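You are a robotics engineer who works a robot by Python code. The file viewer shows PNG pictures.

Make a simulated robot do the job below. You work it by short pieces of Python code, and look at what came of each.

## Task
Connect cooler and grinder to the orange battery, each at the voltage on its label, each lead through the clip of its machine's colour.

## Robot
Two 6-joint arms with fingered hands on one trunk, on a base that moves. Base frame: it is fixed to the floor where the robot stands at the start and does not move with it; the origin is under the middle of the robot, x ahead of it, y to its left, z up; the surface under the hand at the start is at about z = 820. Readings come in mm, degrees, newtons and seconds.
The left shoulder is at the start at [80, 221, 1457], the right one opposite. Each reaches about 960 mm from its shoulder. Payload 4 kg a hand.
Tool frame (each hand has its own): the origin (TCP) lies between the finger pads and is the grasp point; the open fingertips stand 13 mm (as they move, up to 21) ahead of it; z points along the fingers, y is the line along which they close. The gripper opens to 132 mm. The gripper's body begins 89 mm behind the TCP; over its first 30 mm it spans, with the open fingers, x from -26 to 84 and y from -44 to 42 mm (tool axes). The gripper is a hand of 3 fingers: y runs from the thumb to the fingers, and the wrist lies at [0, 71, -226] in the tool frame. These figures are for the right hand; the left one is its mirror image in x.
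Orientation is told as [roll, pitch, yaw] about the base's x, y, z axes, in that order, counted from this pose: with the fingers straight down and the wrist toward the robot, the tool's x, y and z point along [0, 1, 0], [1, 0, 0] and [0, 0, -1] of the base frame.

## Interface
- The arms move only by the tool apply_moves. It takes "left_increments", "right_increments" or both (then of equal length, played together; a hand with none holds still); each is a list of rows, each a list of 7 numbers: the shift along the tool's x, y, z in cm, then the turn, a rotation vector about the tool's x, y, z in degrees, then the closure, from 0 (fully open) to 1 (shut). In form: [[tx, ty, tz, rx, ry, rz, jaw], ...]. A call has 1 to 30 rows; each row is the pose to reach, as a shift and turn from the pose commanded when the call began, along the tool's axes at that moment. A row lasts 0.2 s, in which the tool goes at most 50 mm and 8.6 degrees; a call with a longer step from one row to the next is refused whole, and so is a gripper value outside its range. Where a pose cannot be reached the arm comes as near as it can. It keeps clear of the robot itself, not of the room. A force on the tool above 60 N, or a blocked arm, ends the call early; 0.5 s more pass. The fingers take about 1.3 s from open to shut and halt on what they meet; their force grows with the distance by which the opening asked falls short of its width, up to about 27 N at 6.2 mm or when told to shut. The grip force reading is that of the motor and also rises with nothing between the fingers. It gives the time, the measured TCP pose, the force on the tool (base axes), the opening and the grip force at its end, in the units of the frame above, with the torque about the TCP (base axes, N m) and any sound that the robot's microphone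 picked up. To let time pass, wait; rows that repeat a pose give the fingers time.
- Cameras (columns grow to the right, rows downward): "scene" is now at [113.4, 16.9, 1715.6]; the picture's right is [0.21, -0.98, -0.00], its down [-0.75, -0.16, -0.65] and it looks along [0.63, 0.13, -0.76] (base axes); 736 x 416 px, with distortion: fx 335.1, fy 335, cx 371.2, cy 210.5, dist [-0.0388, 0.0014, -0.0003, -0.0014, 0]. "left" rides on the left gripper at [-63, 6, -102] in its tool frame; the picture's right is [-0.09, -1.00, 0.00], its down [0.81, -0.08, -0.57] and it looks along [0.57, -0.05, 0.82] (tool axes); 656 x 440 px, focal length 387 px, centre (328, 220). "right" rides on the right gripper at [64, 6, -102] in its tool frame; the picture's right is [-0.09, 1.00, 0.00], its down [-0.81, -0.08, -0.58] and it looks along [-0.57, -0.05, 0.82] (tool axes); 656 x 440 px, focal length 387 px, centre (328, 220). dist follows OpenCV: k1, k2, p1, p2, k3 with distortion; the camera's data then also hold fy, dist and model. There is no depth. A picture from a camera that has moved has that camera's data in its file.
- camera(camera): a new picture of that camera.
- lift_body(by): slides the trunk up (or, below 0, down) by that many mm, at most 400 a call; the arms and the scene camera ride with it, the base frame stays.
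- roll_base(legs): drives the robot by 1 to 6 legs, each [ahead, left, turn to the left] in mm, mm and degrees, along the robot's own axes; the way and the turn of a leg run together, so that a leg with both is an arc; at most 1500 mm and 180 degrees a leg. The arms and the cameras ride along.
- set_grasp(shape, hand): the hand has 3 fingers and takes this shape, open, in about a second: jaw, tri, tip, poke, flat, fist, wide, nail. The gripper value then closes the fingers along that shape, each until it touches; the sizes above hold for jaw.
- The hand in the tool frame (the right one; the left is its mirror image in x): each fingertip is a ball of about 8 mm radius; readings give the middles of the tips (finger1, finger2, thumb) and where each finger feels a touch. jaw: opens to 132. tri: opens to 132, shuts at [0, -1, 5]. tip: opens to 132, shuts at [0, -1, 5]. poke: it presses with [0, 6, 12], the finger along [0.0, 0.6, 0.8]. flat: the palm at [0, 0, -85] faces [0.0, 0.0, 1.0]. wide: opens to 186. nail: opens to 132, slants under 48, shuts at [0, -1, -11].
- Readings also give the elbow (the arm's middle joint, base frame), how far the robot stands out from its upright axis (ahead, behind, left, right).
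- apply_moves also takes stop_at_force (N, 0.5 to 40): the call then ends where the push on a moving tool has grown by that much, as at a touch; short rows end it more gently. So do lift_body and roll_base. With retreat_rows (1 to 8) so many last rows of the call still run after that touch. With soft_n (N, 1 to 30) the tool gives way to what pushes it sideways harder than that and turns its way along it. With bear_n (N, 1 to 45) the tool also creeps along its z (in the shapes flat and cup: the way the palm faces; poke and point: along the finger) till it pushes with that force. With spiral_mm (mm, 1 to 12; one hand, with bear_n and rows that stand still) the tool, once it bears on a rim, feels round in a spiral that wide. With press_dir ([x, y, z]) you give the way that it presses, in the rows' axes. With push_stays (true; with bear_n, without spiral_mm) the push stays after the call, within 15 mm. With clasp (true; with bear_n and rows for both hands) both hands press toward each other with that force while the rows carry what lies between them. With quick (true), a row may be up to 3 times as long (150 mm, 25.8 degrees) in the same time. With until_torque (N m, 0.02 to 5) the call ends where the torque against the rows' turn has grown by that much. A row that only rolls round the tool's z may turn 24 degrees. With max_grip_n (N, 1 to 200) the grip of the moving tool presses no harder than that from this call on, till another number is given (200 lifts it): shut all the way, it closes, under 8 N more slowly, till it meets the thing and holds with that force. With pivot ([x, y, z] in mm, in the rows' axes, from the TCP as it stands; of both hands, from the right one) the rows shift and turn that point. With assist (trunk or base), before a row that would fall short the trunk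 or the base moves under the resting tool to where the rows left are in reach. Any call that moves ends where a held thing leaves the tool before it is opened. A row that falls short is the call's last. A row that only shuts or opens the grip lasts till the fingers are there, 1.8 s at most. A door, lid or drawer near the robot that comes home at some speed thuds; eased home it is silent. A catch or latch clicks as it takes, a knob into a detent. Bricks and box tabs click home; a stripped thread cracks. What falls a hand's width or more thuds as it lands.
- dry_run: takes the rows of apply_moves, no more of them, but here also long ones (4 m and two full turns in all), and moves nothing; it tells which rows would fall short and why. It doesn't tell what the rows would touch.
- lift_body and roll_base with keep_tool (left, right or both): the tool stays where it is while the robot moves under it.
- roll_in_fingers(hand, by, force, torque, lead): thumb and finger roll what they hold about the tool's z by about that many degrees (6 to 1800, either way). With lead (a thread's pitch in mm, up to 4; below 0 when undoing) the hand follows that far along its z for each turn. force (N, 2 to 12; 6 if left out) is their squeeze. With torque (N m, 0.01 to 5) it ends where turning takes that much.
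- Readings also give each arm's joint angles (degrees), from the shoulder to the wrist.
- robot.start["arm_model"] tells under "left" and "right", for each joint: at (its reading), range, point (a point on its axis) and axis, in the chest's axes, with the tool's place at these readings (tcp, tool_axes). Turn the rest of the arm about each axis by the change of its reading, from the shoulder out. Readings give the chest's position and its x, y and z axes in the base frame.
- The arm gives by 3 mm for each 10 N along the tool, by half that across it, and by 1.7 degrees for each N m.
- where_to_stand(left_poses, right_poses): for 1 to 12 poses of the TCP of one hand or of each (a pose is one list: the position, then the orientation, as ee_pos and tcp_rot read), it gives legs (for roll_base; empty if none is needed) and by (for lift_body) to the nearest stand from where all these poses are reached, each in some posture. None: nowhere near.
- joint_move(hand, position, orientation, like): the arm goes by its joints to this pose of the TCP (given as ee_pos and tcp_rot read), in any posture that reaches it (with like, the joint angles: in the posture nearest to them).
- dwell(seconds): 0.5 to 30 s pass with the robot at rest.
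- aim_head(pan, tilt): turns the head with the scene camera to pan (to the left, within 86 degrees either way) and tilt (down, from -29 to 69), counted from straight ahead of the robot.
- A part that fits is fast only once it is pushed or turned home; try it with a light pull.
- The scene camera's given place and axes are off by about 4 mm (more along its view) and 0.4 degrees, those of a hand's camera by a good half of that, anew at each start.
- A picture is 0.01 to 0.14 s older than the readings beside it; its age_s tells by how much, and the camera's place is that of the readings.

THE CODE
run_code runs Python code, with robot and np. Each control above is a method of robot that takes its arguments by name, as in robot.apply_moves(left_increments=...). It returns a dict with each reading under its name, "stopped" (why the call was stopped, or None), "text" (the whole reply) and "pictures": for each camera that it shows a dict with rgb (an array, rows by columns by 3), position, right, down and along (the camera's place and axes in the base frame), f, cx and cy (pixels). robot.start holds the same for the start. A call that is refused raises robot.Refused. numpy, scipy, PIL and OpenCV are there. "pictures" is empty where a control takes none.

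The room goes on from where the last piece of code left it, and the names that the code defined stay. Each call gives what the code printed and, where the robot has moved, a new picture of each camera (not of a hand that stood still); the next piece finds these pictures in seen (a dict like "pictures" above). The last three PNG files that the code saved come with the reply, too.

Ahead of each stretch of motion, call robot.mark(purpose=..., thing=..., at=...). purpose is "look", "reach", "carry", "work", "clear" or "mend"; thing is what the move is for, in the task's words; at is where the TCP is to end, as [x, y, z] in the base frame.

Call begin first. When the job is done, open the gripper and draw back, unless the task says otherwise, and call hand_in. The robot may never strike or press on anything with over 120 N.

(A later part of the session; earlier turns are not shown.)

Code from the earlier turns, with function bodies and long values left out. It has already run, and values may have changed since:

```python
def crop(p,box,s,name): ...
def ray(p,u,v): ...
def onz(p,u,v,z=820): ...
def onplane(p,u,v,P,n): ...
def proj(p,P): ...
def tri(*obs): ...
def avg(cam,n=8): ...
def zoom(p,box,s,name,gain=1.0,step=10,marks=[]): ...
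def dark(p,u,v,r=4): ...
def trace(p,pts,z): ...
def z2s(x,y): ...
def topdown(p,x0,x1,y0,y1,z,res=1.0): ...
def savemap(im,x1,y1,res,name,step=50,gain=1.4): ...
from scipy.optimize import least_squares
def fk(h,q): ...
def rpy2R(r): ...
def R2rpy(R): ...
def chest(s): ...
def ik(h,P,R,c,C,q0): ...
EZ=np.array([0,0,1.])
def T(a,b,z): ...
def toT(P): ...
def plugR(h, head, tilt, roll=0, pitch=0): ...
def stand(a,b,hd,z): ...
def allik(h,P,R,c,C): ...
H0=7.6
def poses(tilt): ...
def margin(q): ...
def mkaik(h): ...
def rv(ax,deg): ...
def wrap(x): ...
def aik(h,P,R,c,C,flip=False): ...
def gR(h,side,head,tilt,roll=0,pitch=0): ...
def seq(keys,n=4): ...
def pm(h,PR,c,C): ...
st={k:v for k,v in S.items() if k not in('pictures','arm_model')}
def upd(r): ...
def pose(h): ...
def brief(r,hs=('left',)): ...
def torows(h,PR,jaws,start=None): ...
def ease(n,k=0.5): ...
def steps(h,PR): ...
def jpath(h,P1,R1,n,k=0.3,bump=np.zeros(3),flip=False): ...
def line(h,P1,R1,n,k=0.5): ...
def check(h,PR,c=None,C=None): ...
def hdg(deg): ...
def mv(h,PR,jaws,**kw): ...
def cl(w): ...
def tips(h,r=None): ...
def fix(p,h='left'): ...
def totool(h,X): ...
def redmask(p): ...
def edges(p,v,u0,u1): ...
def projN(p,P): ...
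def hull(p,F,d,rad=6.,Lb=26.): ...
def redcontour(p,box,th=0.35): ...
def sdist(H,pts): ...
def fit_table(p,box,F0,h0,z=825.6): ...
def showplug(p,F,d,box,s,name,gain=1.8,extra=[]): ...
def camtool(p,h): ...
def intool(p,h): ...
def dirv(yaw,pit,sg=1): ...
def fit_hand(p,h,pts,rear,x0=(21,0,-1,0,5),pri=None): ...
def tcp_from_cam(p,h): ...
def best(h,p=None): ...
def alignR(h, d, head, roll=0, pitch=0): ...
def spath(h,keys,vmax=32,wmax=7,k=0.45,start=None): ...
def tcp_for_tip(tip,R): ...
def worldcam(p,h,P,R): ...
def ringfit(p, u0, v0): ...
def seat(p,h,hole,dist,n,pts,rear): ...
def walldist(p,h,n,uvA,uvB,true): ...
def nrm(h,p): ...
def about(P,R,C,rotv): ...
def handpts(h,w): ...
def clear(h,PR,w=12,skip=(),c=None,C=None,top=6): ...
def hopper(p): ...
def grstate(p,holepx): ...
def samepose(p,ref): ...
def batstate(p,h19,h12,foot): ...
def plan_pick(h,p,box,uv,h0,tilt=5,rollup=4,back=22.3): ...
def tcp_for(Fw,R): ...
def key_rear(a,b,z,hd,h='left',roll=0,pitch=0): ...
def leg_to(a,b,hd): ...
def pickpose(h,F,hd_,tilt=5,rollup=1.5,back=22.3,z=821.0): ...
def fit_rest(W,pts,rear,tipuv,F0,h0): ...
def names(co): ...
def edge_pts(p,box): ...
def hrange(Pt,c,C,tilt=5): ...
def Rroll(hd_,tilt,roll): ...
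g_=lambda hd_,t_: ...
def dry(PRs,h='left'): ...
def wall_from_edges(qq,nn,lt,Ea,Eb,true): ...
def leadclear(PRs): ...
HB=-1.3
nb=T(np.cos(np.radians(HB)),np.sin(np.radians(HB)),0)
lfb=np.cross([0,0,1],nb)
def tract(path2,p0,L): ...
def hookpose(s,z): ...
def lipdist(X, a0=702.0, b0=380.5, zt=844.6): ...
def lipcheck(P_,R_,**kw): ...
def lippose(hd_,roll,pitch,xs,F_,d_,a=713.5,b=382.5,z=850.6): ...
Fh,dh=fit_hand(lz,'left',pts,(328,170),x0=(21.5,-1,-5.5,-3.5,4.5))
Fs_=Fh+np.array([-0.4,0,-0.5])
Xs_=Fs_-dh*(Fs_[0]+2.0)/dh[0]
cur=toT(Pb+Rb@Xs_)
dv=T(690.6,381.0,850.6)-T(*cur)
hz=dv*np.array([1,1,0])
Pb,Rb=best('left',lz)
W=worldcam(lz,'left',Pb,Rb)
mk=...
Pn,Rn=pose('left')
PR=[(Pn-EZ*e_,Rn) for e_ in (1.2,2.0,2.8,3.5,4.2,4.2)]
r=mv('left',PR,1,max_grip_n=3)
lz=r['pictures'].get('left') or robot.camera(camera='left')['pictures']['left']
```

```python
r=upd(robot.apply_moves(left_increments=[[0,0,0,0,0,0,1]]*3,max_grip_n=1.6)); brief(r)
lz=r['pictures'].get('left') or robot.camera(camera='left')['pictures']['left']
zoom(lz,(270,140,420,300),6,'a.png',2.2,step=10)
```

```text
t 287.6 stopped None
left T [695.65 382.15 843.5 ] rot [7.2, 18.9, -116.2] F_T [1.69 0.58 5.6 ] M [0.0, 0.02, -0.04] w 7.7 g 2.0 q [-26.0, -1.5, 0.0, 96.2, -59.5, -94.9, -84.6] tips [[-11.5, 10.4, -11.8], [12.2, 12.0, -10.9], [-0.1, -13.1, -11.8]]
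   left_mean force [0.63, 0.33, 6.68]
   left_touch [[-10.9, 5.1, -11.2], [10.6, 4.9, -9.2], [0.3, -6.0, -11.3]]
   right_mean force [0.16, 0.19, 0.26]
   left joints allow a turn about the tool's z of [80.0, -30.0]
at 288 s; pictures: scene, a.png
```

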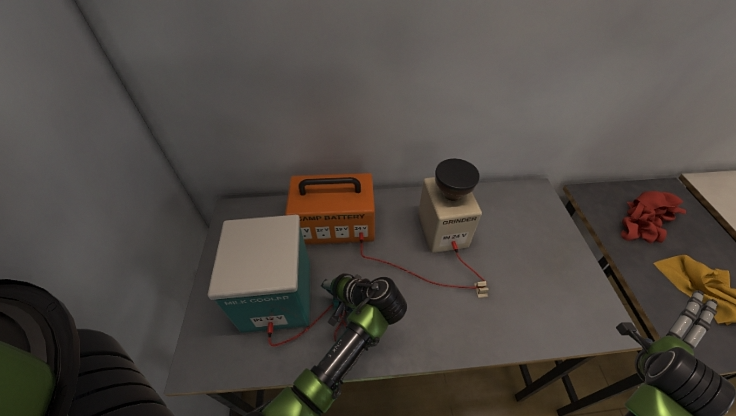

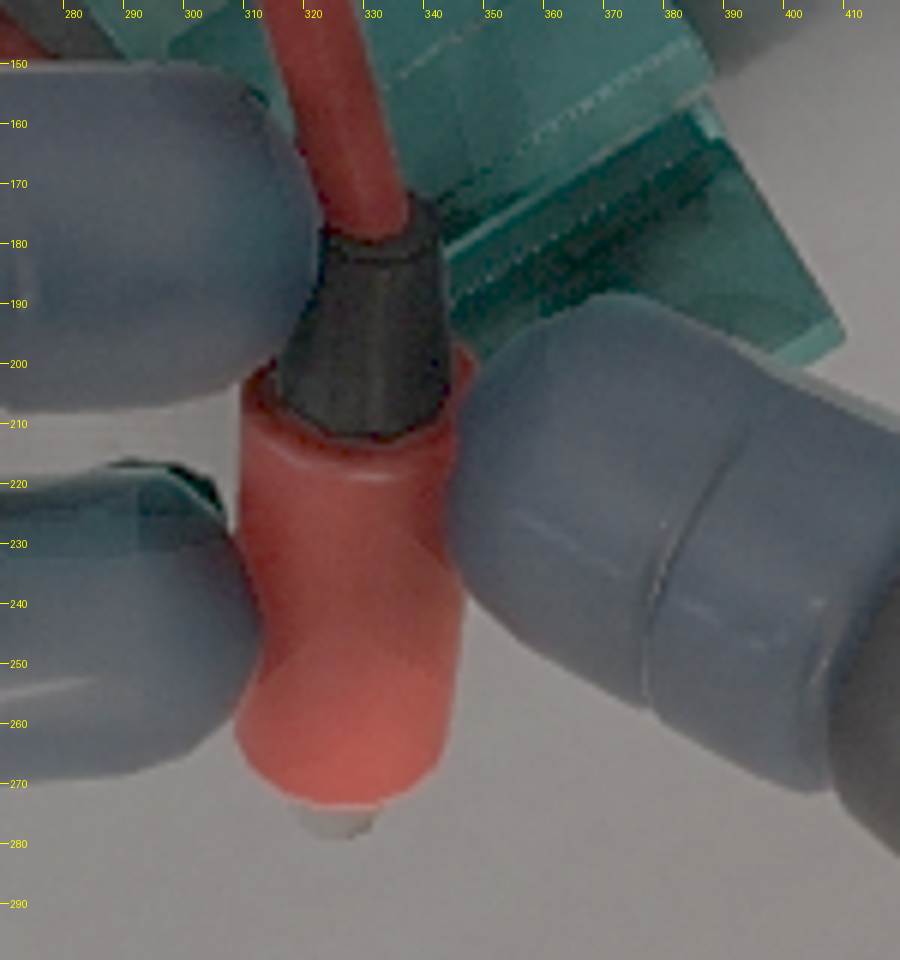

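```python
pts=[(309.7,207),(309.5,220),(308.6,261),(310,266),(316,271.5),(326,274),(336,272.3),(342,267.5),(344.5,259),(346.8,243),(348.3,201)]
Fh,dh=fit_hand(lz,'left',pts,(332.3,176.5),x0=(22,-1,-4.5,-1,10)); print([np.round(Fh-dh*(Fh[0]-x_)/dh[0],1)[1:].tolist() for x_ in (12,0,-12)])
Pb,Rb=best('left',lz); W=worldcam(lz,'left',Pb,Rb)
# hand pose from the clip's corners in the picture
obs=[((689,404.5,844.6),(385,145)),((692,404.5,844.6),(388,153)),((715,404.5,844.6),(410.3,195.5))]
e_=least_squares(lambda x:np.r_[np.concatenate([proj(W,T(*X_)-x)-np.array(uv) for X_,uv in obs]),x/1.0],[0,0,0.]); Pc_=Pb+e_.x; print(toT(Pb),toT(Pc_),np.round(e_.fun,1))
for x_ in (-3,0,4,8,12): print(x_,toT(Pc_+Rb@(Fh-dh*(Fh[0]-x_)/dh[0])))
print(toT(Rb@dh))
```

```text
fit [22.7, -1.38, -3.2, -2.4, 10.37] res [ 0.1  0.1 -0.  -0.3 -0.   0.3  0.1 -0.  -0.  -0.3  0.2  0.1  0.   0.1
  0.4]
[[-0.9, -5.2], [-0.4, -7.4], [0.1, -9.6]]
[695.71 382.2  844.07] [695.25 381.85 844.24] [-0.6  0.2 -0.1 -1.1  0.6  1.1 -0.4 -0.4  0.2]
-3 [690.76 382.29 851.41]
0 [693.39 380.74 851.29]
4 [696.9  378.68 851.13]
8 [700.4  376.62 850.97]
12 [703.91 374.55 850.82]
[ 0.86 -0.51 -0.04]
at 288 s; pictures: none, as the robot has not moved
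```

```python
Pn,Rn=pose('left'); bk=-hdg(H0-30.5)
print(lipcheck(Pc_+bk*9-EZ*1.8,Rb))
PR=[(Pn+bk*s_+EZ*z_,Rn) for s_,z_ in ((0,2.2),(1,4.2),(5.5,4.8),(9,4.2),(9,2.4),(9,1.0),(9,0),(9,-0.8),(9,-0.8))]
r=mv('left',PR,1,max_grip_n=2.2)
lz=r['pictures'].get('left') or robot.camera(camera='left')['pictures']['left']
zoom(lz,(270,140,420,300),6,'a.png',2.2,step=10)
```

```text
{'thumb': 5.8, 'front': 7.0, 'rear': 12.9, 'thumbnail': 2.9, 'frontnail': 8.3, 'rearnail': 12.9}
t 289.7 stopped None
left T [689.14 387.76 841.  ] rot [7.2, 18.9, -116.2] F_T [-1.13  1.36  6.3 ] M [-0.01, -0.02, -0.01] w 7.7 g 2.0 q [-26.2, -2.8, 0.0, 97.3, -59.5, -95.0, -84.2] tips [[-11.6, 11.3, -11.6], [12.2, 12.0, -10.9], [-0.1, -13.1, -11.8]]
   left_touch [[-11.1, 4.4, -11.8], [10.6, 5.4, -11.2], [-1.4, -8.2, -8.2]]
   left joints allow a turn about the tool's z of [80.0, -30.0]
at 290 s; pictures: scene, left, a.png
```

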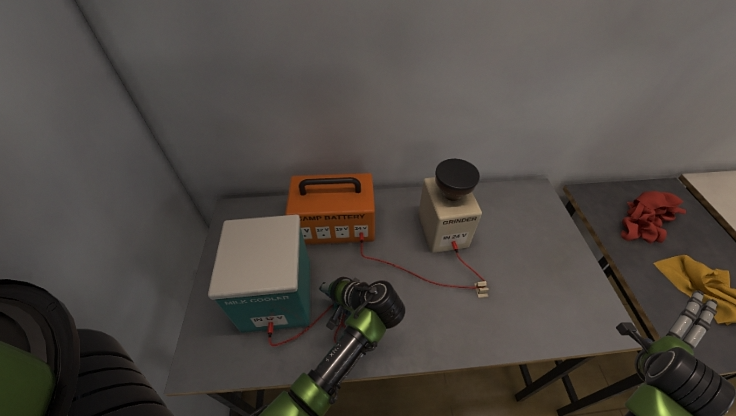

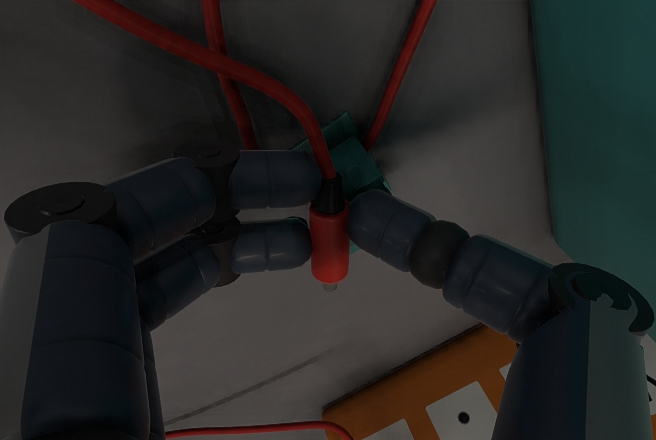

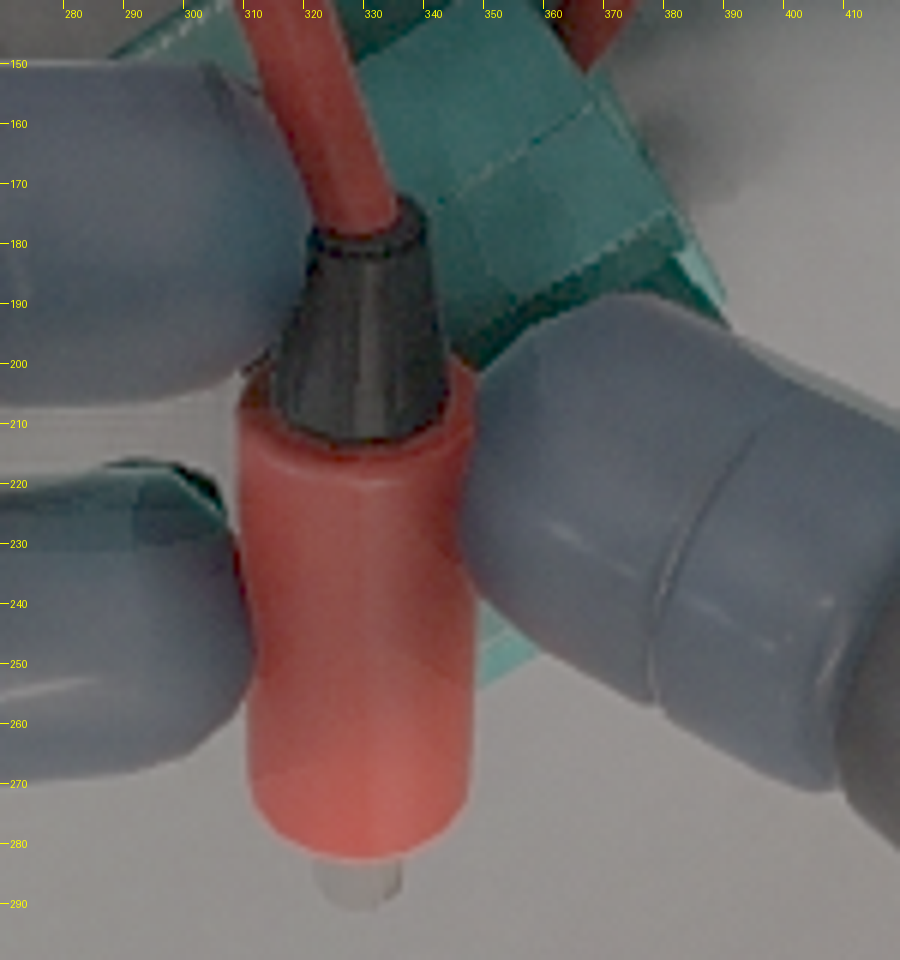

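```python
pts=[(308.8,209),(309.2,221),(310.6,262),(311.5,272),(316,279),(322,281.8),(329,282.8),(337,281.5),(344,277),(347.8,269),(348.7,255),(349,244),(348.8,203)]
Fh,dh=fit_hand(lz,'left',pts,(330.5,177.5),x0=(21.5,-2,-8,-4,6)); print([np.round(Fh-dh*(Fh[0]-x_)/dh[0],1)[1:].tolist() for x_ in (12,0,-12)])
Sb=T(896.5,428,868.3)
for pit_h in (3,5,7):
  for roll in (22,26,30):
    d_=dirv(-3.5,pit_h); Rin=alignR('left',d_,H0+HB,roll,0); Pt=Sb-nb*(10.5+9)-Rin@Fh; Pf=Sb-Rin@Fh
    print(pit_h,roll,toT(Pt),round(aik('left',Pt,Rin,*chest(st))[1],1),round(aik('left',Pf,Rin,*chest(st))[1],1),dry([(Pt,Rin),(Pf+nb*4,Rin)])[:110]); clear('left',[(Pt,Rin),(Pf,Rin)],w=10,top=3)
```

```text
fit [21.85, -2.27, -8.29, -4.77, 6.29] res [-0.1  0.   0.1  0.2 -0.4 -0.2  0.   0.1  0.2 -0.1 -0.1  0.3 -0.5  0.1
 -0.2  0.1 -0.1]
[[-1.4, -9.4], [-0.4, -10.7], [0.6, -12.0]]
3 22 [855.59 431.6  859.21] 12.2 10.3 every row is in reach
clearance [((-2.7, 'palm', 1), 'bat'), ((8.6, 'tm', 0), 'cool'), ((35.3, 'fd', 1), 'table')]
3 26 [855.6  432.23 859.42] 11.7 3.7 every row is in reach
clearance [((-3.0, 'flange', 1), 'bat'), ((10.2, 'tm', 0), 'cool'), ((33.0, 'fd', 1), 'table')]
3 30 [855.62 432.84 859.67] 6.5 -3.2 left hand would fall short: row 2 (row 2: the arm is stretched; short by 4.0 mm and 0.0 degrees; the last pose
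clearance [((-4.1, 'flange', 1), 'bat'), ((12.4, 'tm', 0), 'cool'), ((30.8, 'fd', 1), 'table')]
5 22 [855.94 431.87 858.52] 12.8 13.7 every row is in reach
clearance [((0.8, 'fd', 1), 'bat'), ((7.4, 'tm', 0), 'cool'), ((34.1, 'fd', 1), 'table')]
5 26 [855.95 432.55 858.75] 12.2 7.1 every row is in reach
clearance [((0.6, 'flange', 1), 'bat'), ((8.9, 'tm', 0), 'cool'), ((31.9, 'fd', 1), 'table')]
5 30 [855.97 433.21 859.03] 9.8 0.3 every row is in reach
clearance [((-0.3, 'flange', 1), 'bat'), ((11.1, 'tm', 0), 'cool'), ((29.7, 'fd', 1), 'table')]
7 22 [856.31 432.14 857.84] 13.5 15.9 every row is in reach
clearance [((0.8, 'fd', 1), 'bat'), ((6.1, 'tm', 0), 'cool'), ((32.9, 'fd', 1), 'table')]
7 26 [856.33 432.86 858.09] 12.8 10.5 every row is in reach
clearance [((0.8, 'fd', 1), 'bat'), ((7.7, 'tm', 0), 'cool'), ((30.7, 'fd', 0), 'table')]
7 30 [856.34 433.56 858.39] 12.2 3.6 every row is in reach
clearance [((0.8, 'fd', 1), 'bat'), ((9.9, 'tm', 0), 'cool'), ((28.6, 'fd', 1), 'table')]
at 290 s; pictures: scene
```

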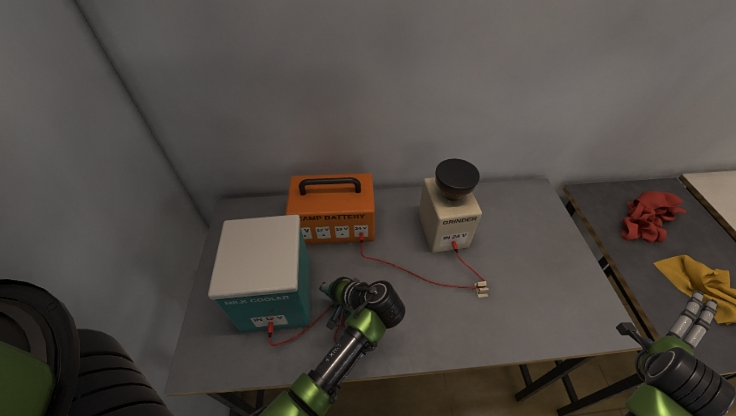

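```python
Fh=np.array([21.8,-1.3,-8.0]); dh=dirv(-4.0,6.3)
Rin=alignR('left',dh,H0+HB,26,0.5); Pt=Sb-nb*(10.5+9)-Rin@Fh; print(toT(Pt),R2rpy(Rin))
Pn,Rn=pose('left')
first=[(Pn+T(0,0,1.5),Rn),(Pn+T(0,0,4),Rn),(Pn+T(1,-2,12),Rn)]
ks=[(Pn+T(14,-16,27),Rroll(-28,7.5,19)),(T(750,352,872),Rroll(-21,8,21)),(T(795,366,874),Rroll(-13,8,23)),(T(832,413,866),Rroll(-6,7,26)),(Pt,Rin)]
p3=first+spath('left',ks,vmax=21,wmax=6.5,k=0.4,start=first[-1]); print(len(p3)); check('left',p3); clear('left',p3[4:],w=10,top=4); print(leadclear(p3))
d_=dry(p3); print(d_); assert d_.startswith('every')
robot.mark(purpose='carry',thing='short lead to the battery, 12 V socket',at=[float(x) for x in Pt])
r=mv('left',p3,1,max_grip_n=12)
lz=r['pictures'].get('left') or robot.camera(camera='left')['pictures']['left']
zoom(lz,(240,150,450,430),3.8,'a.png',1.8,step=10)
```

```text
[856.37 433.65 858.92] [  4.9   26.41 -87.89]
16
steps [20.61  3.67] margins [20, 20, 19, 16, 13, 12, 11, 10, 10, 9, 9, 9, 9, 10, 12, 13] qend [ -10.79   33.67    0.     45.54  -62.9  -102.15  -67.83]
clearance [((5.8, 'tm', 10), 'cool'), ((20.3, 'fd', 11), 'bat'), ((22.4, 'fd', 0), 'clipT'), ((31.6, 'fd', 11), 'table')]
[112, 112, 110, 103, 93, 78, 61, 45, 37, 24, 22, 27, 32, 36, 41, 46]
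every row is in reach
t 293.4 stopped None
left T [856.15 436.5  855.7 ] rot [4.7, 26.4, -87.6] F_T [ 1.05 -0.44  0.  ] M [-0.02, 0.02, 0.04] w 7.7 g 11.6 q [-10.6, 31.7, 0.0, 49.3, -63.2, -103.0, -69.2] tips [[-12.4, 11.1, -11.9], [11.8, 11.0, -10.4], [0.1, -11.4, -12.8]]
   left_touch [[-11.0, 4.3, -11.6], [10.9, 5.6, -10.1], [0.0, -5.5, -11.6]]
   left joints allow a turn about the tool's z of [90.0, -30.0]
at 294 s; pictures: scene, left, a.png
```

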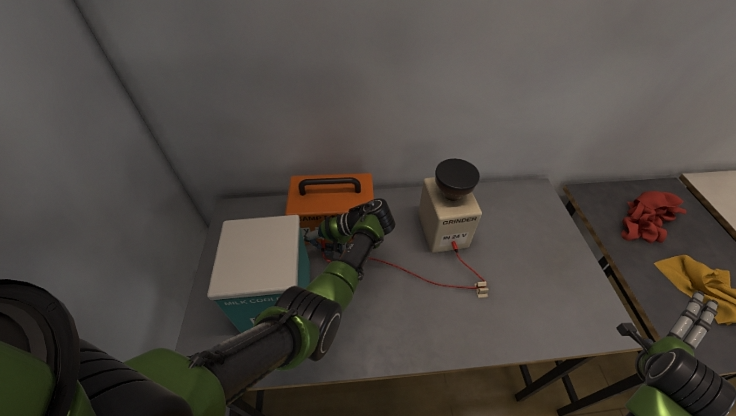

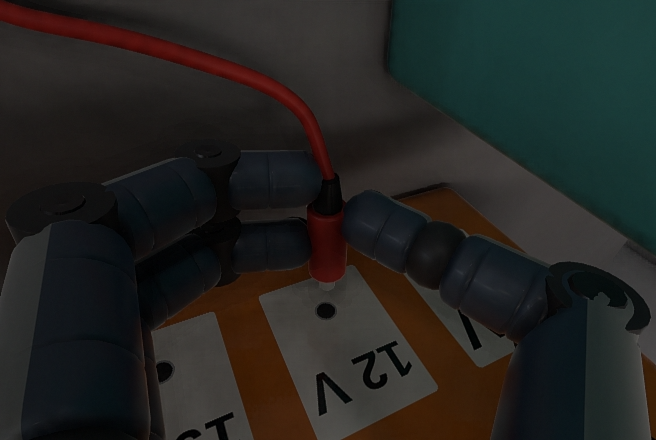

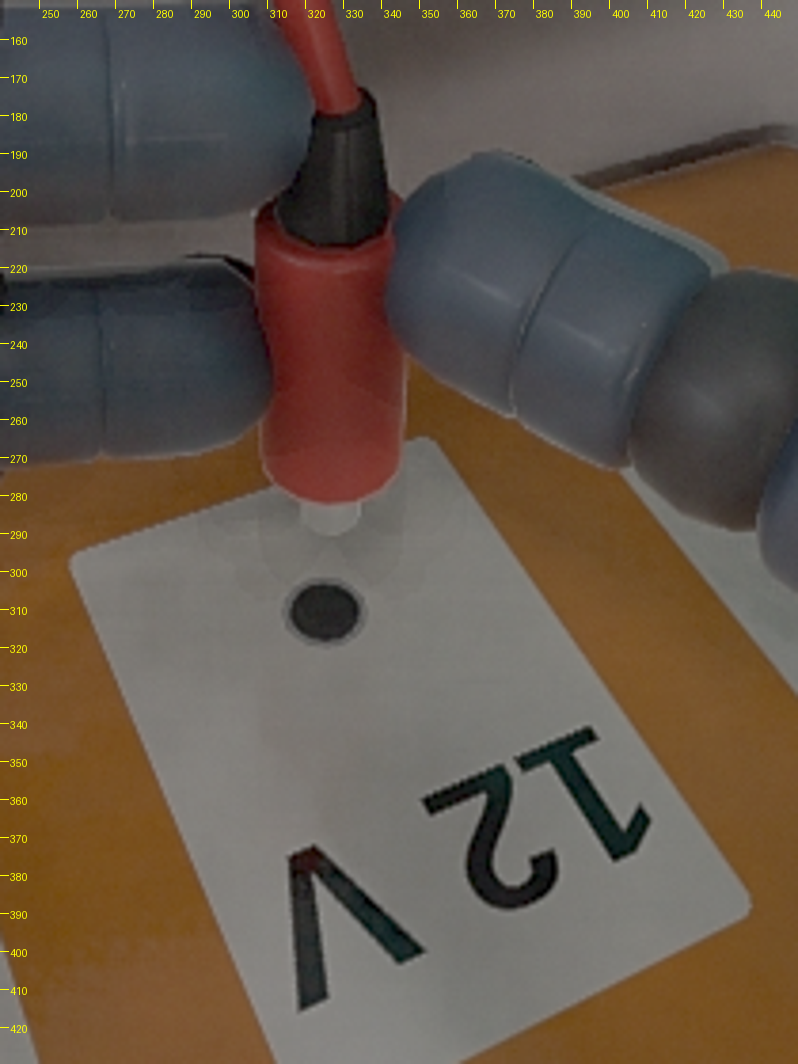

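```python
lz=avg('left',6)
zoom(lz,(290,160,370,330),6,'a.png',2.0,step=10); zoom(lz,(245,250,455,440),5,'b.png',1.8,step=10)
```

```text
at 298 s; pictures: a.png, b.png
```

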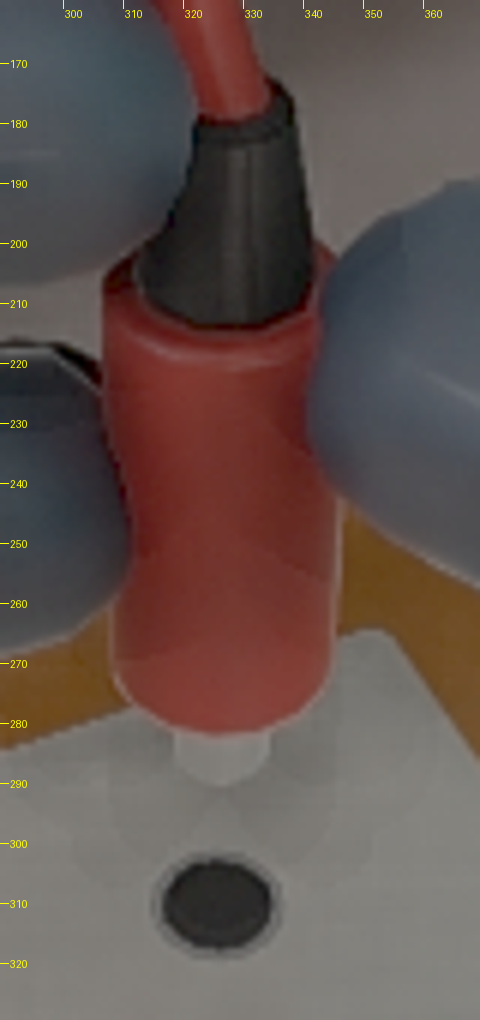

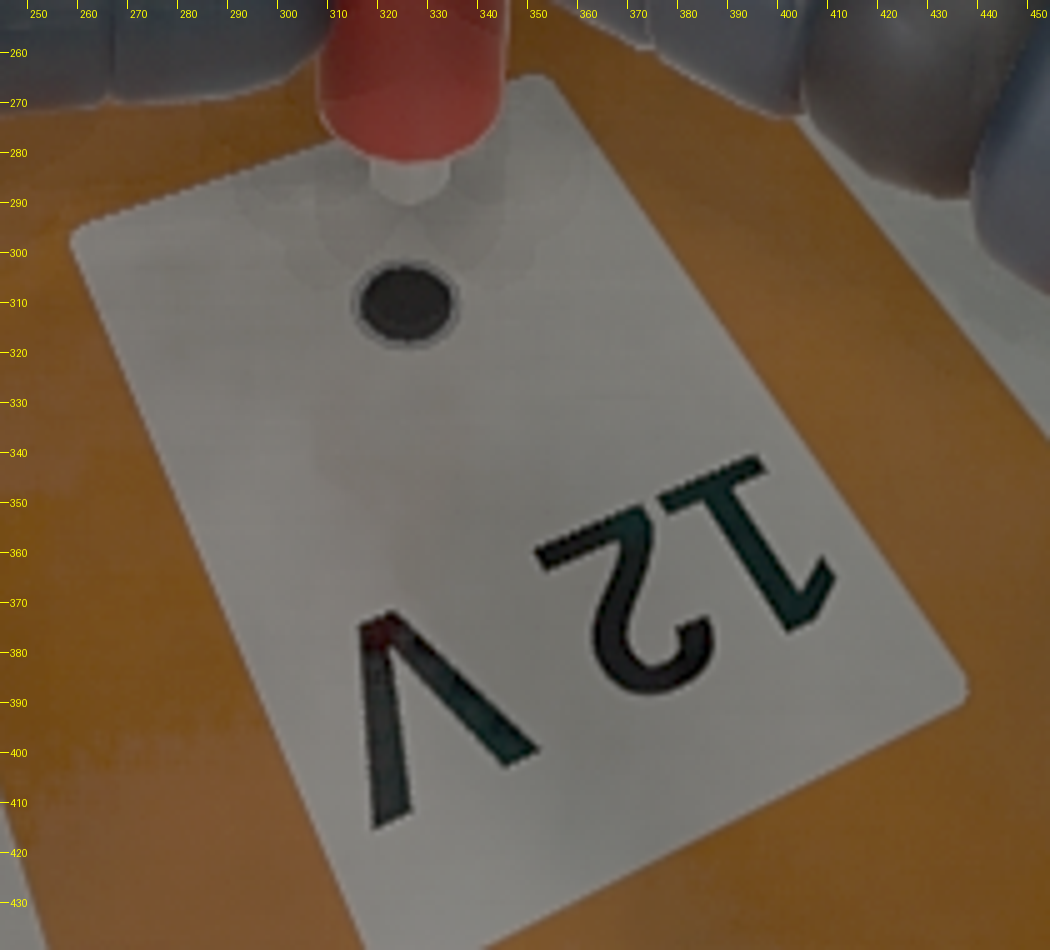

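```python
from scipy.ndimage import map_coordinates
def edge_x(p,u0,v,hw=5):
    a=p['rgb'].astype(float); s=a[v,int(round(u0))-hw:int(round(u0))+hw+1,2]; lo,hi=s[:2].mean(),s[-2:].mean()
    f=(s-lo)/(hi-lo); return int(round(u0))+hw+0.5-f.sum()
Ea=[(edge_x(lz,357+(v-268)*79.5/115,v),v) for v in range(274,380,15)]; Eb=[(edge_x(lz,259.8+(v-301)*56/134,v),v) for v in range(305,436,18)]
Pb,Rb=best('left',lz); nn=nb@Rb; qq=intool(lz,'left'); lt=lfb@Rb
wd=wall_from_edges(qq,nn,lt,Ea,Eb,39.75); print(wd,toT(Pb))
Hc=onplane(qq,325.8,310.0,nn*wd,nn); print(Hc,toT(Pb+Rb@Hc))
pts=[(306.5,209),(306.6,221),(308,262),(308.8,271),(313,277.5),(319,280.8),(326,281.9),(334,280.7),(341,276.5),(344.8,268.5),(346,255),(346.5,245),(346,204)]
Fh,dh=fit_hand(lz,'left',pts,(329.8,178),x0=(21.8,-1.3,-8,-4,6.5)); print([np.round(Fh-dh*(Fh[0]-x_)/dh[0],1)[1:].tolist() for x_ in (12,0,-12)])
showplug(qq,Fh,dh,(290,160,370,330),6,'a.png',gain=2.0,extra=[proj(qq,Fh+dh*7.75)])
e=Rb@(Hc-Fh-dh*10.5); et=Hc-nn*(e@nb)-Fh-dh*10.5; print('along',e@nb,'left',e@lfb,'up',e[2],'dir',toT(Rb@dh), 'in tool',et,'n',nn,'d',dh)
Pn,Rn=pose('left'); clear('left',[(Pn+e+nb*10.5,Rn)],w=8,top=3)
```

```text
[6.7, 6.6, 6.6, 6.6, 6.5, 6.5, 6.4, 6.4, -27.8, -27.8, -27.8, -27.8, -27.9, -27.9, -27.9, -27.9]
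40.60913706998765 [855.87 435.71 856.92]
[41.66 -2.89 -7.78] [896.35 429.6  868.26]
fit [22.23, -1.39, -7.53, -4.16, 7.22] res [-0.2 -0.3  0.1  0.2 -0.1 -0.1  0.1  0.1  0.1  0.  -0.2  0.   0.2 -0.9
  0.1  0.2  0.2]
[[-0.6, -8.8], [0.2, -10.3], [1.1, -11.9]]
along 8.838240750935912 left -0.9684571592075693 up 2.41395595184596 dir [ 1.   -0.01 -0.01] in tool [ 0.28 -0.21 -2.58] n [ 0.99 -0.06  0.11] d [ 0.99 -0.07  0.13]
clearance [((1.0, 'fd', 0), 'bat'), ((25.4, 'tm', 0), 'cool'), ((31.3, 'fd', 0), 'table')]
at 298 s; pictures: a.png
```

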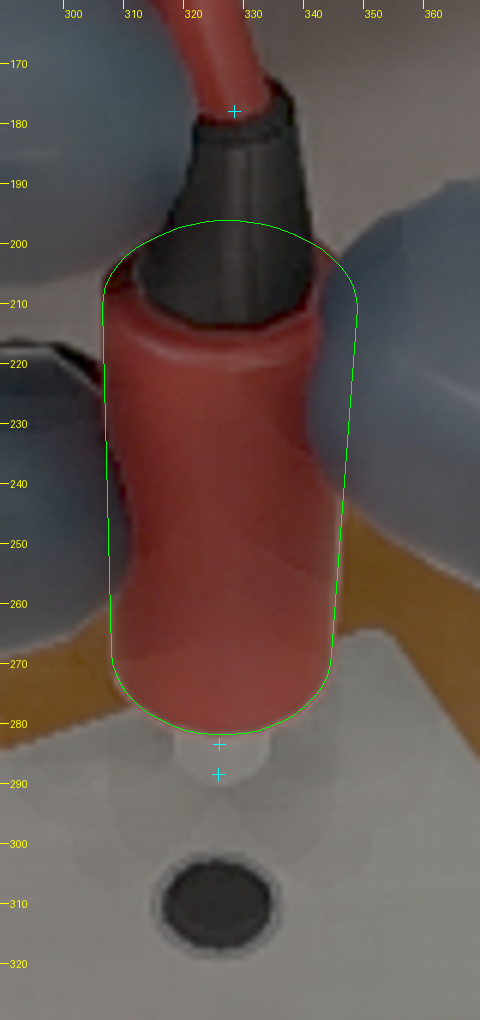

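```python
Pn,Rn=pose('left'); offv=Rn@np.array([0.25,-0.2,-2.2])
PR=[(Pn+nb*s+offv*min(1,s/5.5),Rn) for s in (2,4.5,6.4,7.3)]
check('left',PR)
robot.mark(purpose='work',thing='short lead plug into the battery, 12 V socket',at=[float(x) for x in Pn+nb*19.3+offv])
r=mv('left',PR,1.0,stop_at_force=3)
ly=avg('left',5)
zoom(ly,(290,240,370,330),11,'a.png',gain=2.0,step=5); zoom(ly,(235,230,465,440),4.5,'b.png',1.8,step=10)
```

```text
steps [2.7 0. ] margins [13, 13, 13, 13] qend [ -10.05   34.66    0.     43.86  -62.82 -101.56  -67.43]
t 299.3 stopped None
left T [863.67 432.37 859.2 ] rot [4.8, 26.4, -87.6] F_T [-0.22 -0.17  0.7 ] M [-0.04, -0.01, 0.01] w 7.6 g 12.3 q [-10.5, 33.6, 0.0, 46.4, -63.0, -102.3, -68.3] tips [[-12.4, 11.1, -11.9], [11.8, 11.0, -10.4], [0.1, -11.4, -12.8]]
   left_touch [[-11.2, 4.6, -12.5], [11.1, 6.5, -10.5], [-0.3, -4.1, -12.2]]
   left joints allow a turn about the tool's z of [90.0, -70.0]
at 300 s; pictures: scene, left, a.png, b.png
```

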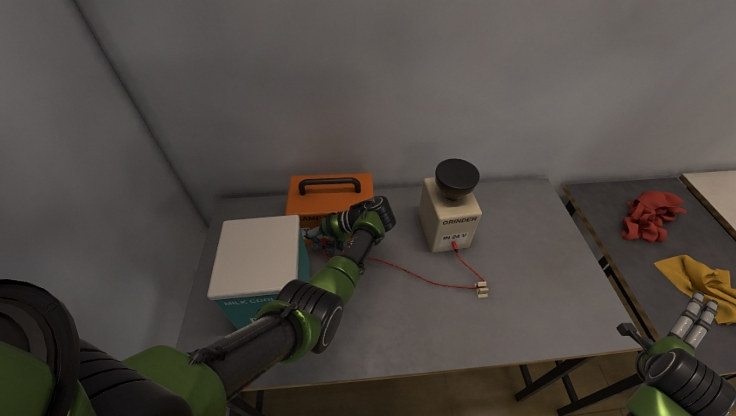

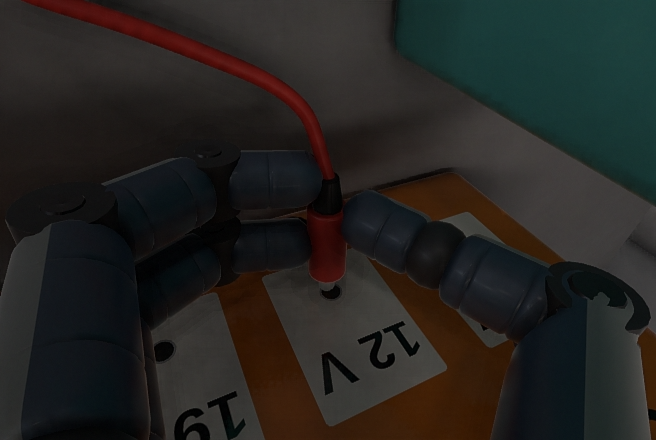

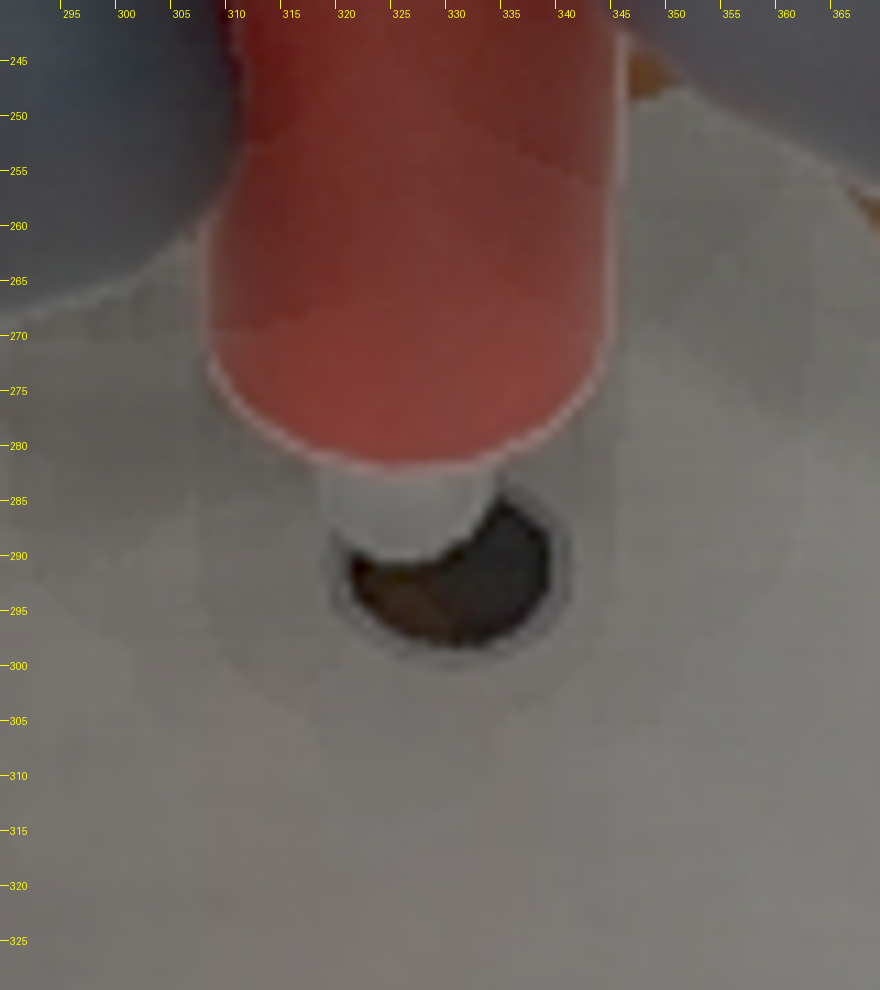

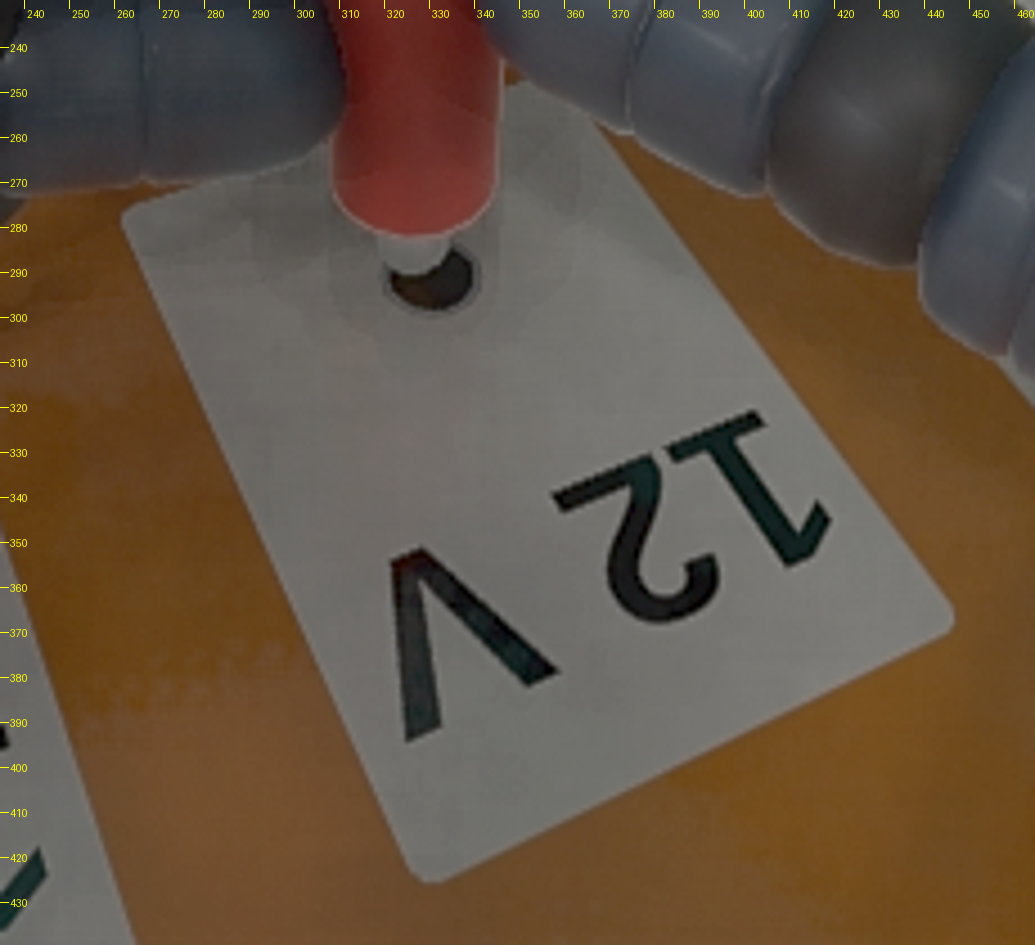

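```python
Ea=[(edge_x(ly,369+(v-260)*76/102,v),v) for v in range(266,360,13)]; Eb=[(edge_x(ly,262.5+(v-282)*63/140,v),v) for v in range(286,418,18)]
Pb,Rb=best('left',ly); nn=nb@Rb; qq=intool(ly,'left'); lt=lfb@Rb
wd=wall_from_edges(qq,nn,lt,Ea,Eb,39.75); print(wd,toT(Pb))
Hc=onplane(qq,330.4,290.9,nn*wd,nn); print(Hc,toT(Pb+Rb@Hc))
e=Rb@(Hc-Fh-dh*10.5); et=Hc-nn*(e@nb)-Fh-dh*10.5; print('along',e@nb,'left',e@lfb,'up',e[2],'dir',toT(Rb@dh), 'in tool',et)
```

```text
[12.4, 12.4, 12.3, 12.3, 12.3, 12.2, 12.2, 12.2, -24.5, -24.5, -24.5, -24.5, -24.5, -24.6, -24.6, -24.6]
32.921881747026404 [863.13 432.57 859.65]
[33.67 -3.79 -6.14] [895.98 428.98 869.35]
along 1.1596812775163428 left 1.3871365732574694 up 0.7508719949362889 dir [ 1.   -0.01 -0.01] in tool [-0.09 -1.57 -0.07]
at 300 s; pictures: none, as the robot has not moved
```

```python
Pn,Rn=pose('left'); offv=Rn@np.array([-0.1,-1.55,0.1])
PR=[(Pn+nb*s+offv,Rn) for s in (0,0.6,1.6,2.8,4.0,5.2)]
r=mv('left',PR,1.0,stop_at_force=4,max_grip_n=14)
ly=avg('left',3)
zoom(ly,(280,160,380,320),6,'a.png',gain=2.0,step=10); zoom(ly,(235,220,475,440),4.2,'b.png',1.8,step=10)
```

```text
t 305.8 stopped stopped in row 6 (left hand): the force on the tool changed by as much as was asked; the commanded pose now lies on the row's line, as far along as the tool got
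left T [868.69 433.72 859.8 ] rot [4.8, 26.3, -87.6] F_T [-1.69  0.22 -1.1 ] M [0.0, 0.0, -0.02] w 7.2 g 14.0 q [-10.2, 34.5, 0.0, 45.0, -63.0, -101.8, -68.0] tips [[-12.8, 11.1, -11.6], [11.8, 11.0, -10.4], [0.3, -11.2, -12.8]]
   left_touch [[-10.7, 4.9, -11.4], [10.6, 6.4, -10.6], [-0.7, -5.2, -11.6]]
   left joints allow a turn about the tool's z of [90.0, -90.0]
   stopped in row 6 (left hand) the force on the tool changed by as much as was asked; the commanded pose now lies on the row's line, as far along as the tool got
at 306 s; pictures: scene, left, a.png, b.png
```

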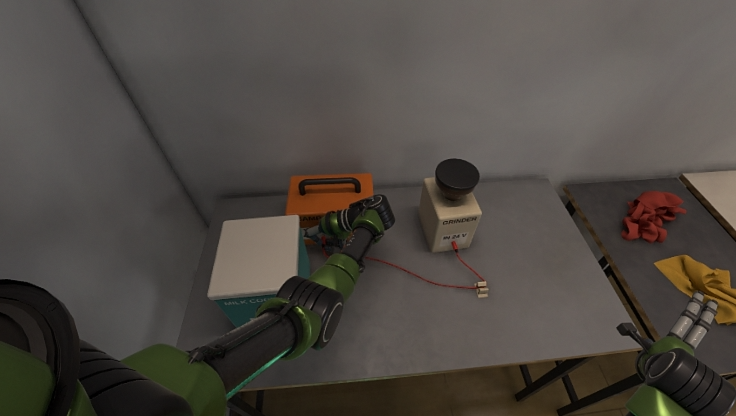

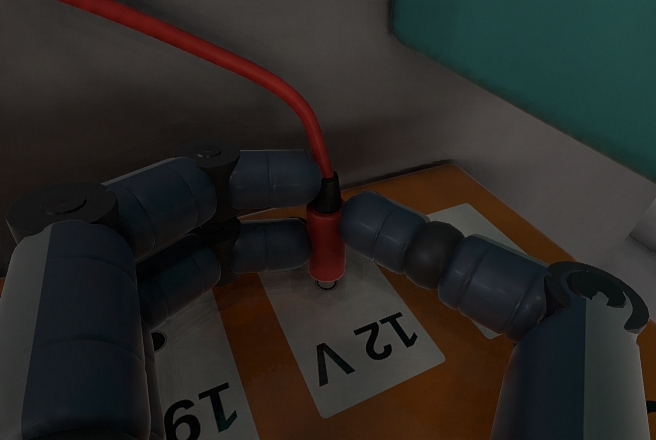

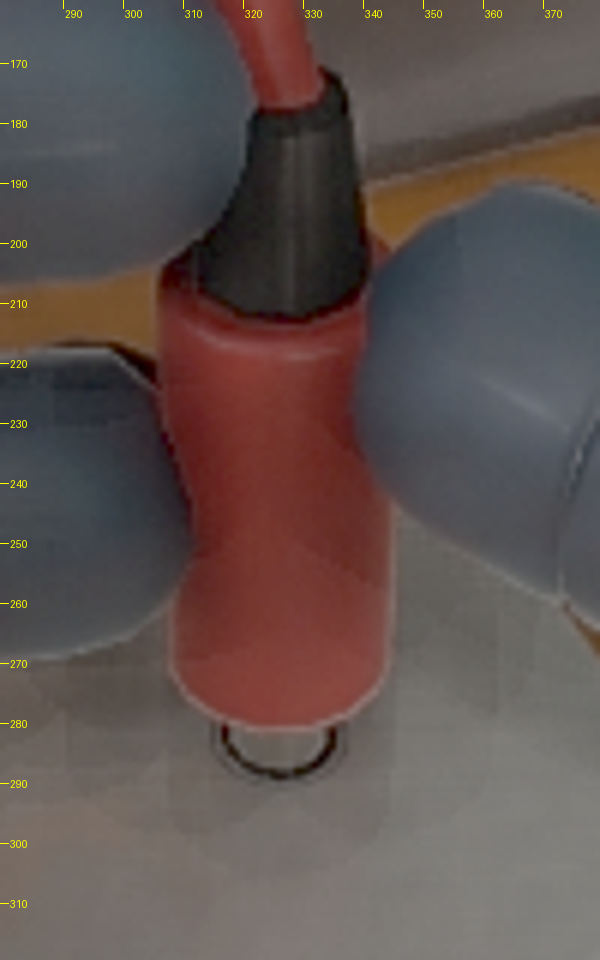

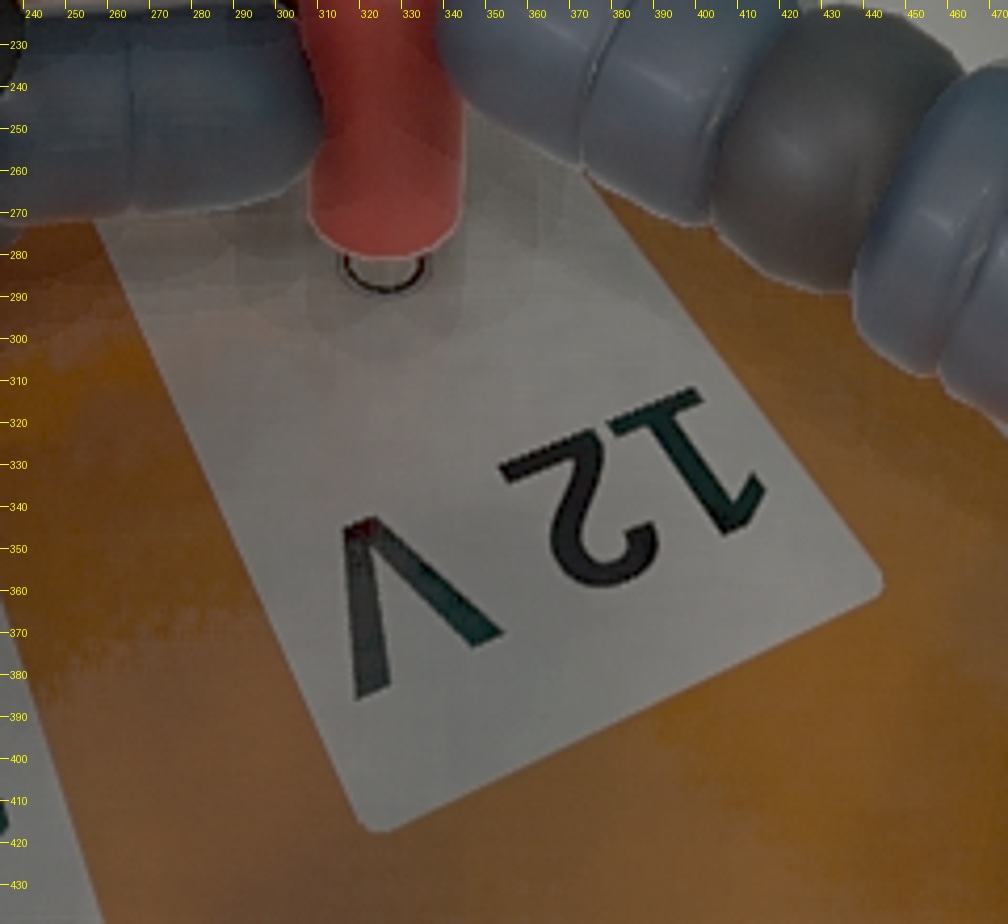

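```python
Ea=[(edge_x(ly,372.5+(v-262)*70/92,v),v) for v in range(266,352,12)]; Eb=[(edge_x(ly,257.5+(v-273)*62/138,v),v) for v in range(278,408,18)]
Pb,Rb=best('left',ly); nn=nb@Rb; qq=intool(ly,'left'); lt=lfb@Rb
wd=wall_from_edges(qq,nn,lt,Ea,Eb,39.75); print(wd,toT(Pb))
Hc=onplane(qq,326.0,281.7,nn*wd,nn); print(Hc,toT(Pb+Rb@Hc))
pts=[(305.6,208),(305.8,220),(307.6,262),(308.3,271),(312.5,276.8),(319,280),(326,281),(334,279.8),(340.5,275.5),(344.2,268),(345,255),(345.3,245),(344.7,202)]
F6,d6=fit_hand(ly,'left',pts,(329,176.3),x0=(22,-1.3,-7.5,-4,7)); print([np.round(F6-d6*(F6[0]-x_)/d6[0],1)[1:].tolist() for x_ in (12,0,-12)])
gap=(Hc-F6)@nn; print('gap',gap,'axis miss at the wall',Hc-F6-d6*gap,'dir',toT(Rb@d6))
Pn,Rn=pose('left'); clear('left',[(Pn+nb*gap,Rn)],w=8,top=3); print(dry([(Pn+nb*(gap+6),Rn)]))
```

```text
[13.5, 13.6, 13.6, 13.5, 13.5, 13.5, 13.5, 13.5, -24.8, -24.9, -24.9, -24.9, -25.0, -24.9, -25.0, -25.0]
28.308947563409617 [868.25 433.67 860.58]
[29.17 -1.85 -6.4 ] [896.45 428.86 869.34]
fit [22.0, -1.15, -7.42, -4.25, 6.77] res [-0.2 -0.2  0.4  0.2 -0.1  0.   0.1 -0.1  0.1 -0.1  0.   0.4  0.1 -1.
  0.1 -0.1  0. ]
[[-0.4, -8.6], [0.5, -10.0], [1.4, -11.5]]
gap 7.277571547848845 axis miss at the wall [-0.03 -0.17  0.16] dir [ 1.   -0.01  0.  ]
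clearance [((0.5, 'fd', 0), 'bat'), ((26.2, 'tm', 0), 'cool'), ((33.0, 'fd', 0), 'table')]
every row is in reach
at 306 s; pictures: scene
```

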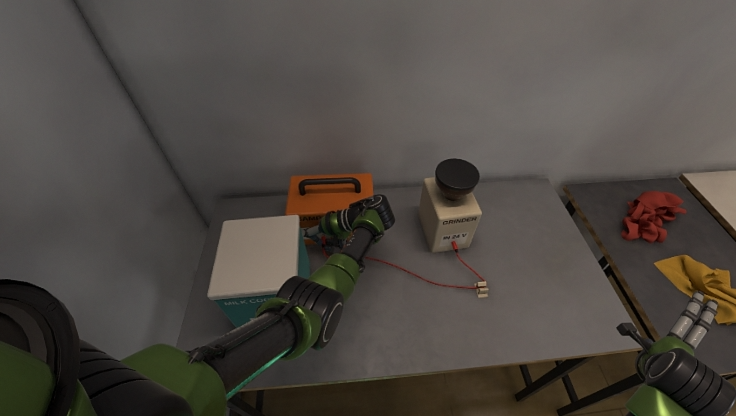

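```python
Pn,Rn=pose('left'); sc_before=robot.camera(camera='scene')['pictures']['scene']
PR=[(Pn+nb*s-EZ*0.3,Rn) for s in (0.8,2.2,3.7,5.2,6.7,8.0,9.2,10.3,11.3,12.3,13.3)]
robot.mark(purpose='work',thing='short lead plug into the battery, 12 V socket',at=[float(x) for x in Pn+nb*7.3])
r=mv('left',PR,1.0,stop_at_force=11,max_grip_n=21)
ly=avg('left',3)
zoom(ly,(280,160,380,320),6,'a.png',gain=2.0,step=10); zoom(ly,(235,200,475,440),4.2,'b.png',1.8,step=10)
```

```text
t 307.9 stopped stopped in row 8 (left hand): the force on the tool changed by as much as was asked; the commanded pose now lies on the row's line, as far along as the tool got
left T [873.66 433.86 859.2 ] rot [4.9, 26.2, -87.7] F_T [-1.16 -0.35  1.8 ] M [-0.02, -0.03, -0.01] w 7.1 g 21.3 q [-10.0, 35.5, 0.0, 43.2, -62.9, -101.3, -67.3] tips [[-12.8, 11.1, -11.6], [11.8, 11.0, -10.4], [-0.7, -11.0, -14.3]]
   left_touch [[-11.3, 4.7, -10.8], [11.1, 5.5, -11.2], [-0.2, -4.5, -11.4]]
   left joints allow a turn about the tool's z of [90.0, -40.0]
   stopped in row 8 (left hand) the force on the tool changed by as much as was asked; the commanded pose now lies on the row's line, as far along as the tool got
at 308 s; pictures: scene, left, a.png, b.png
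```

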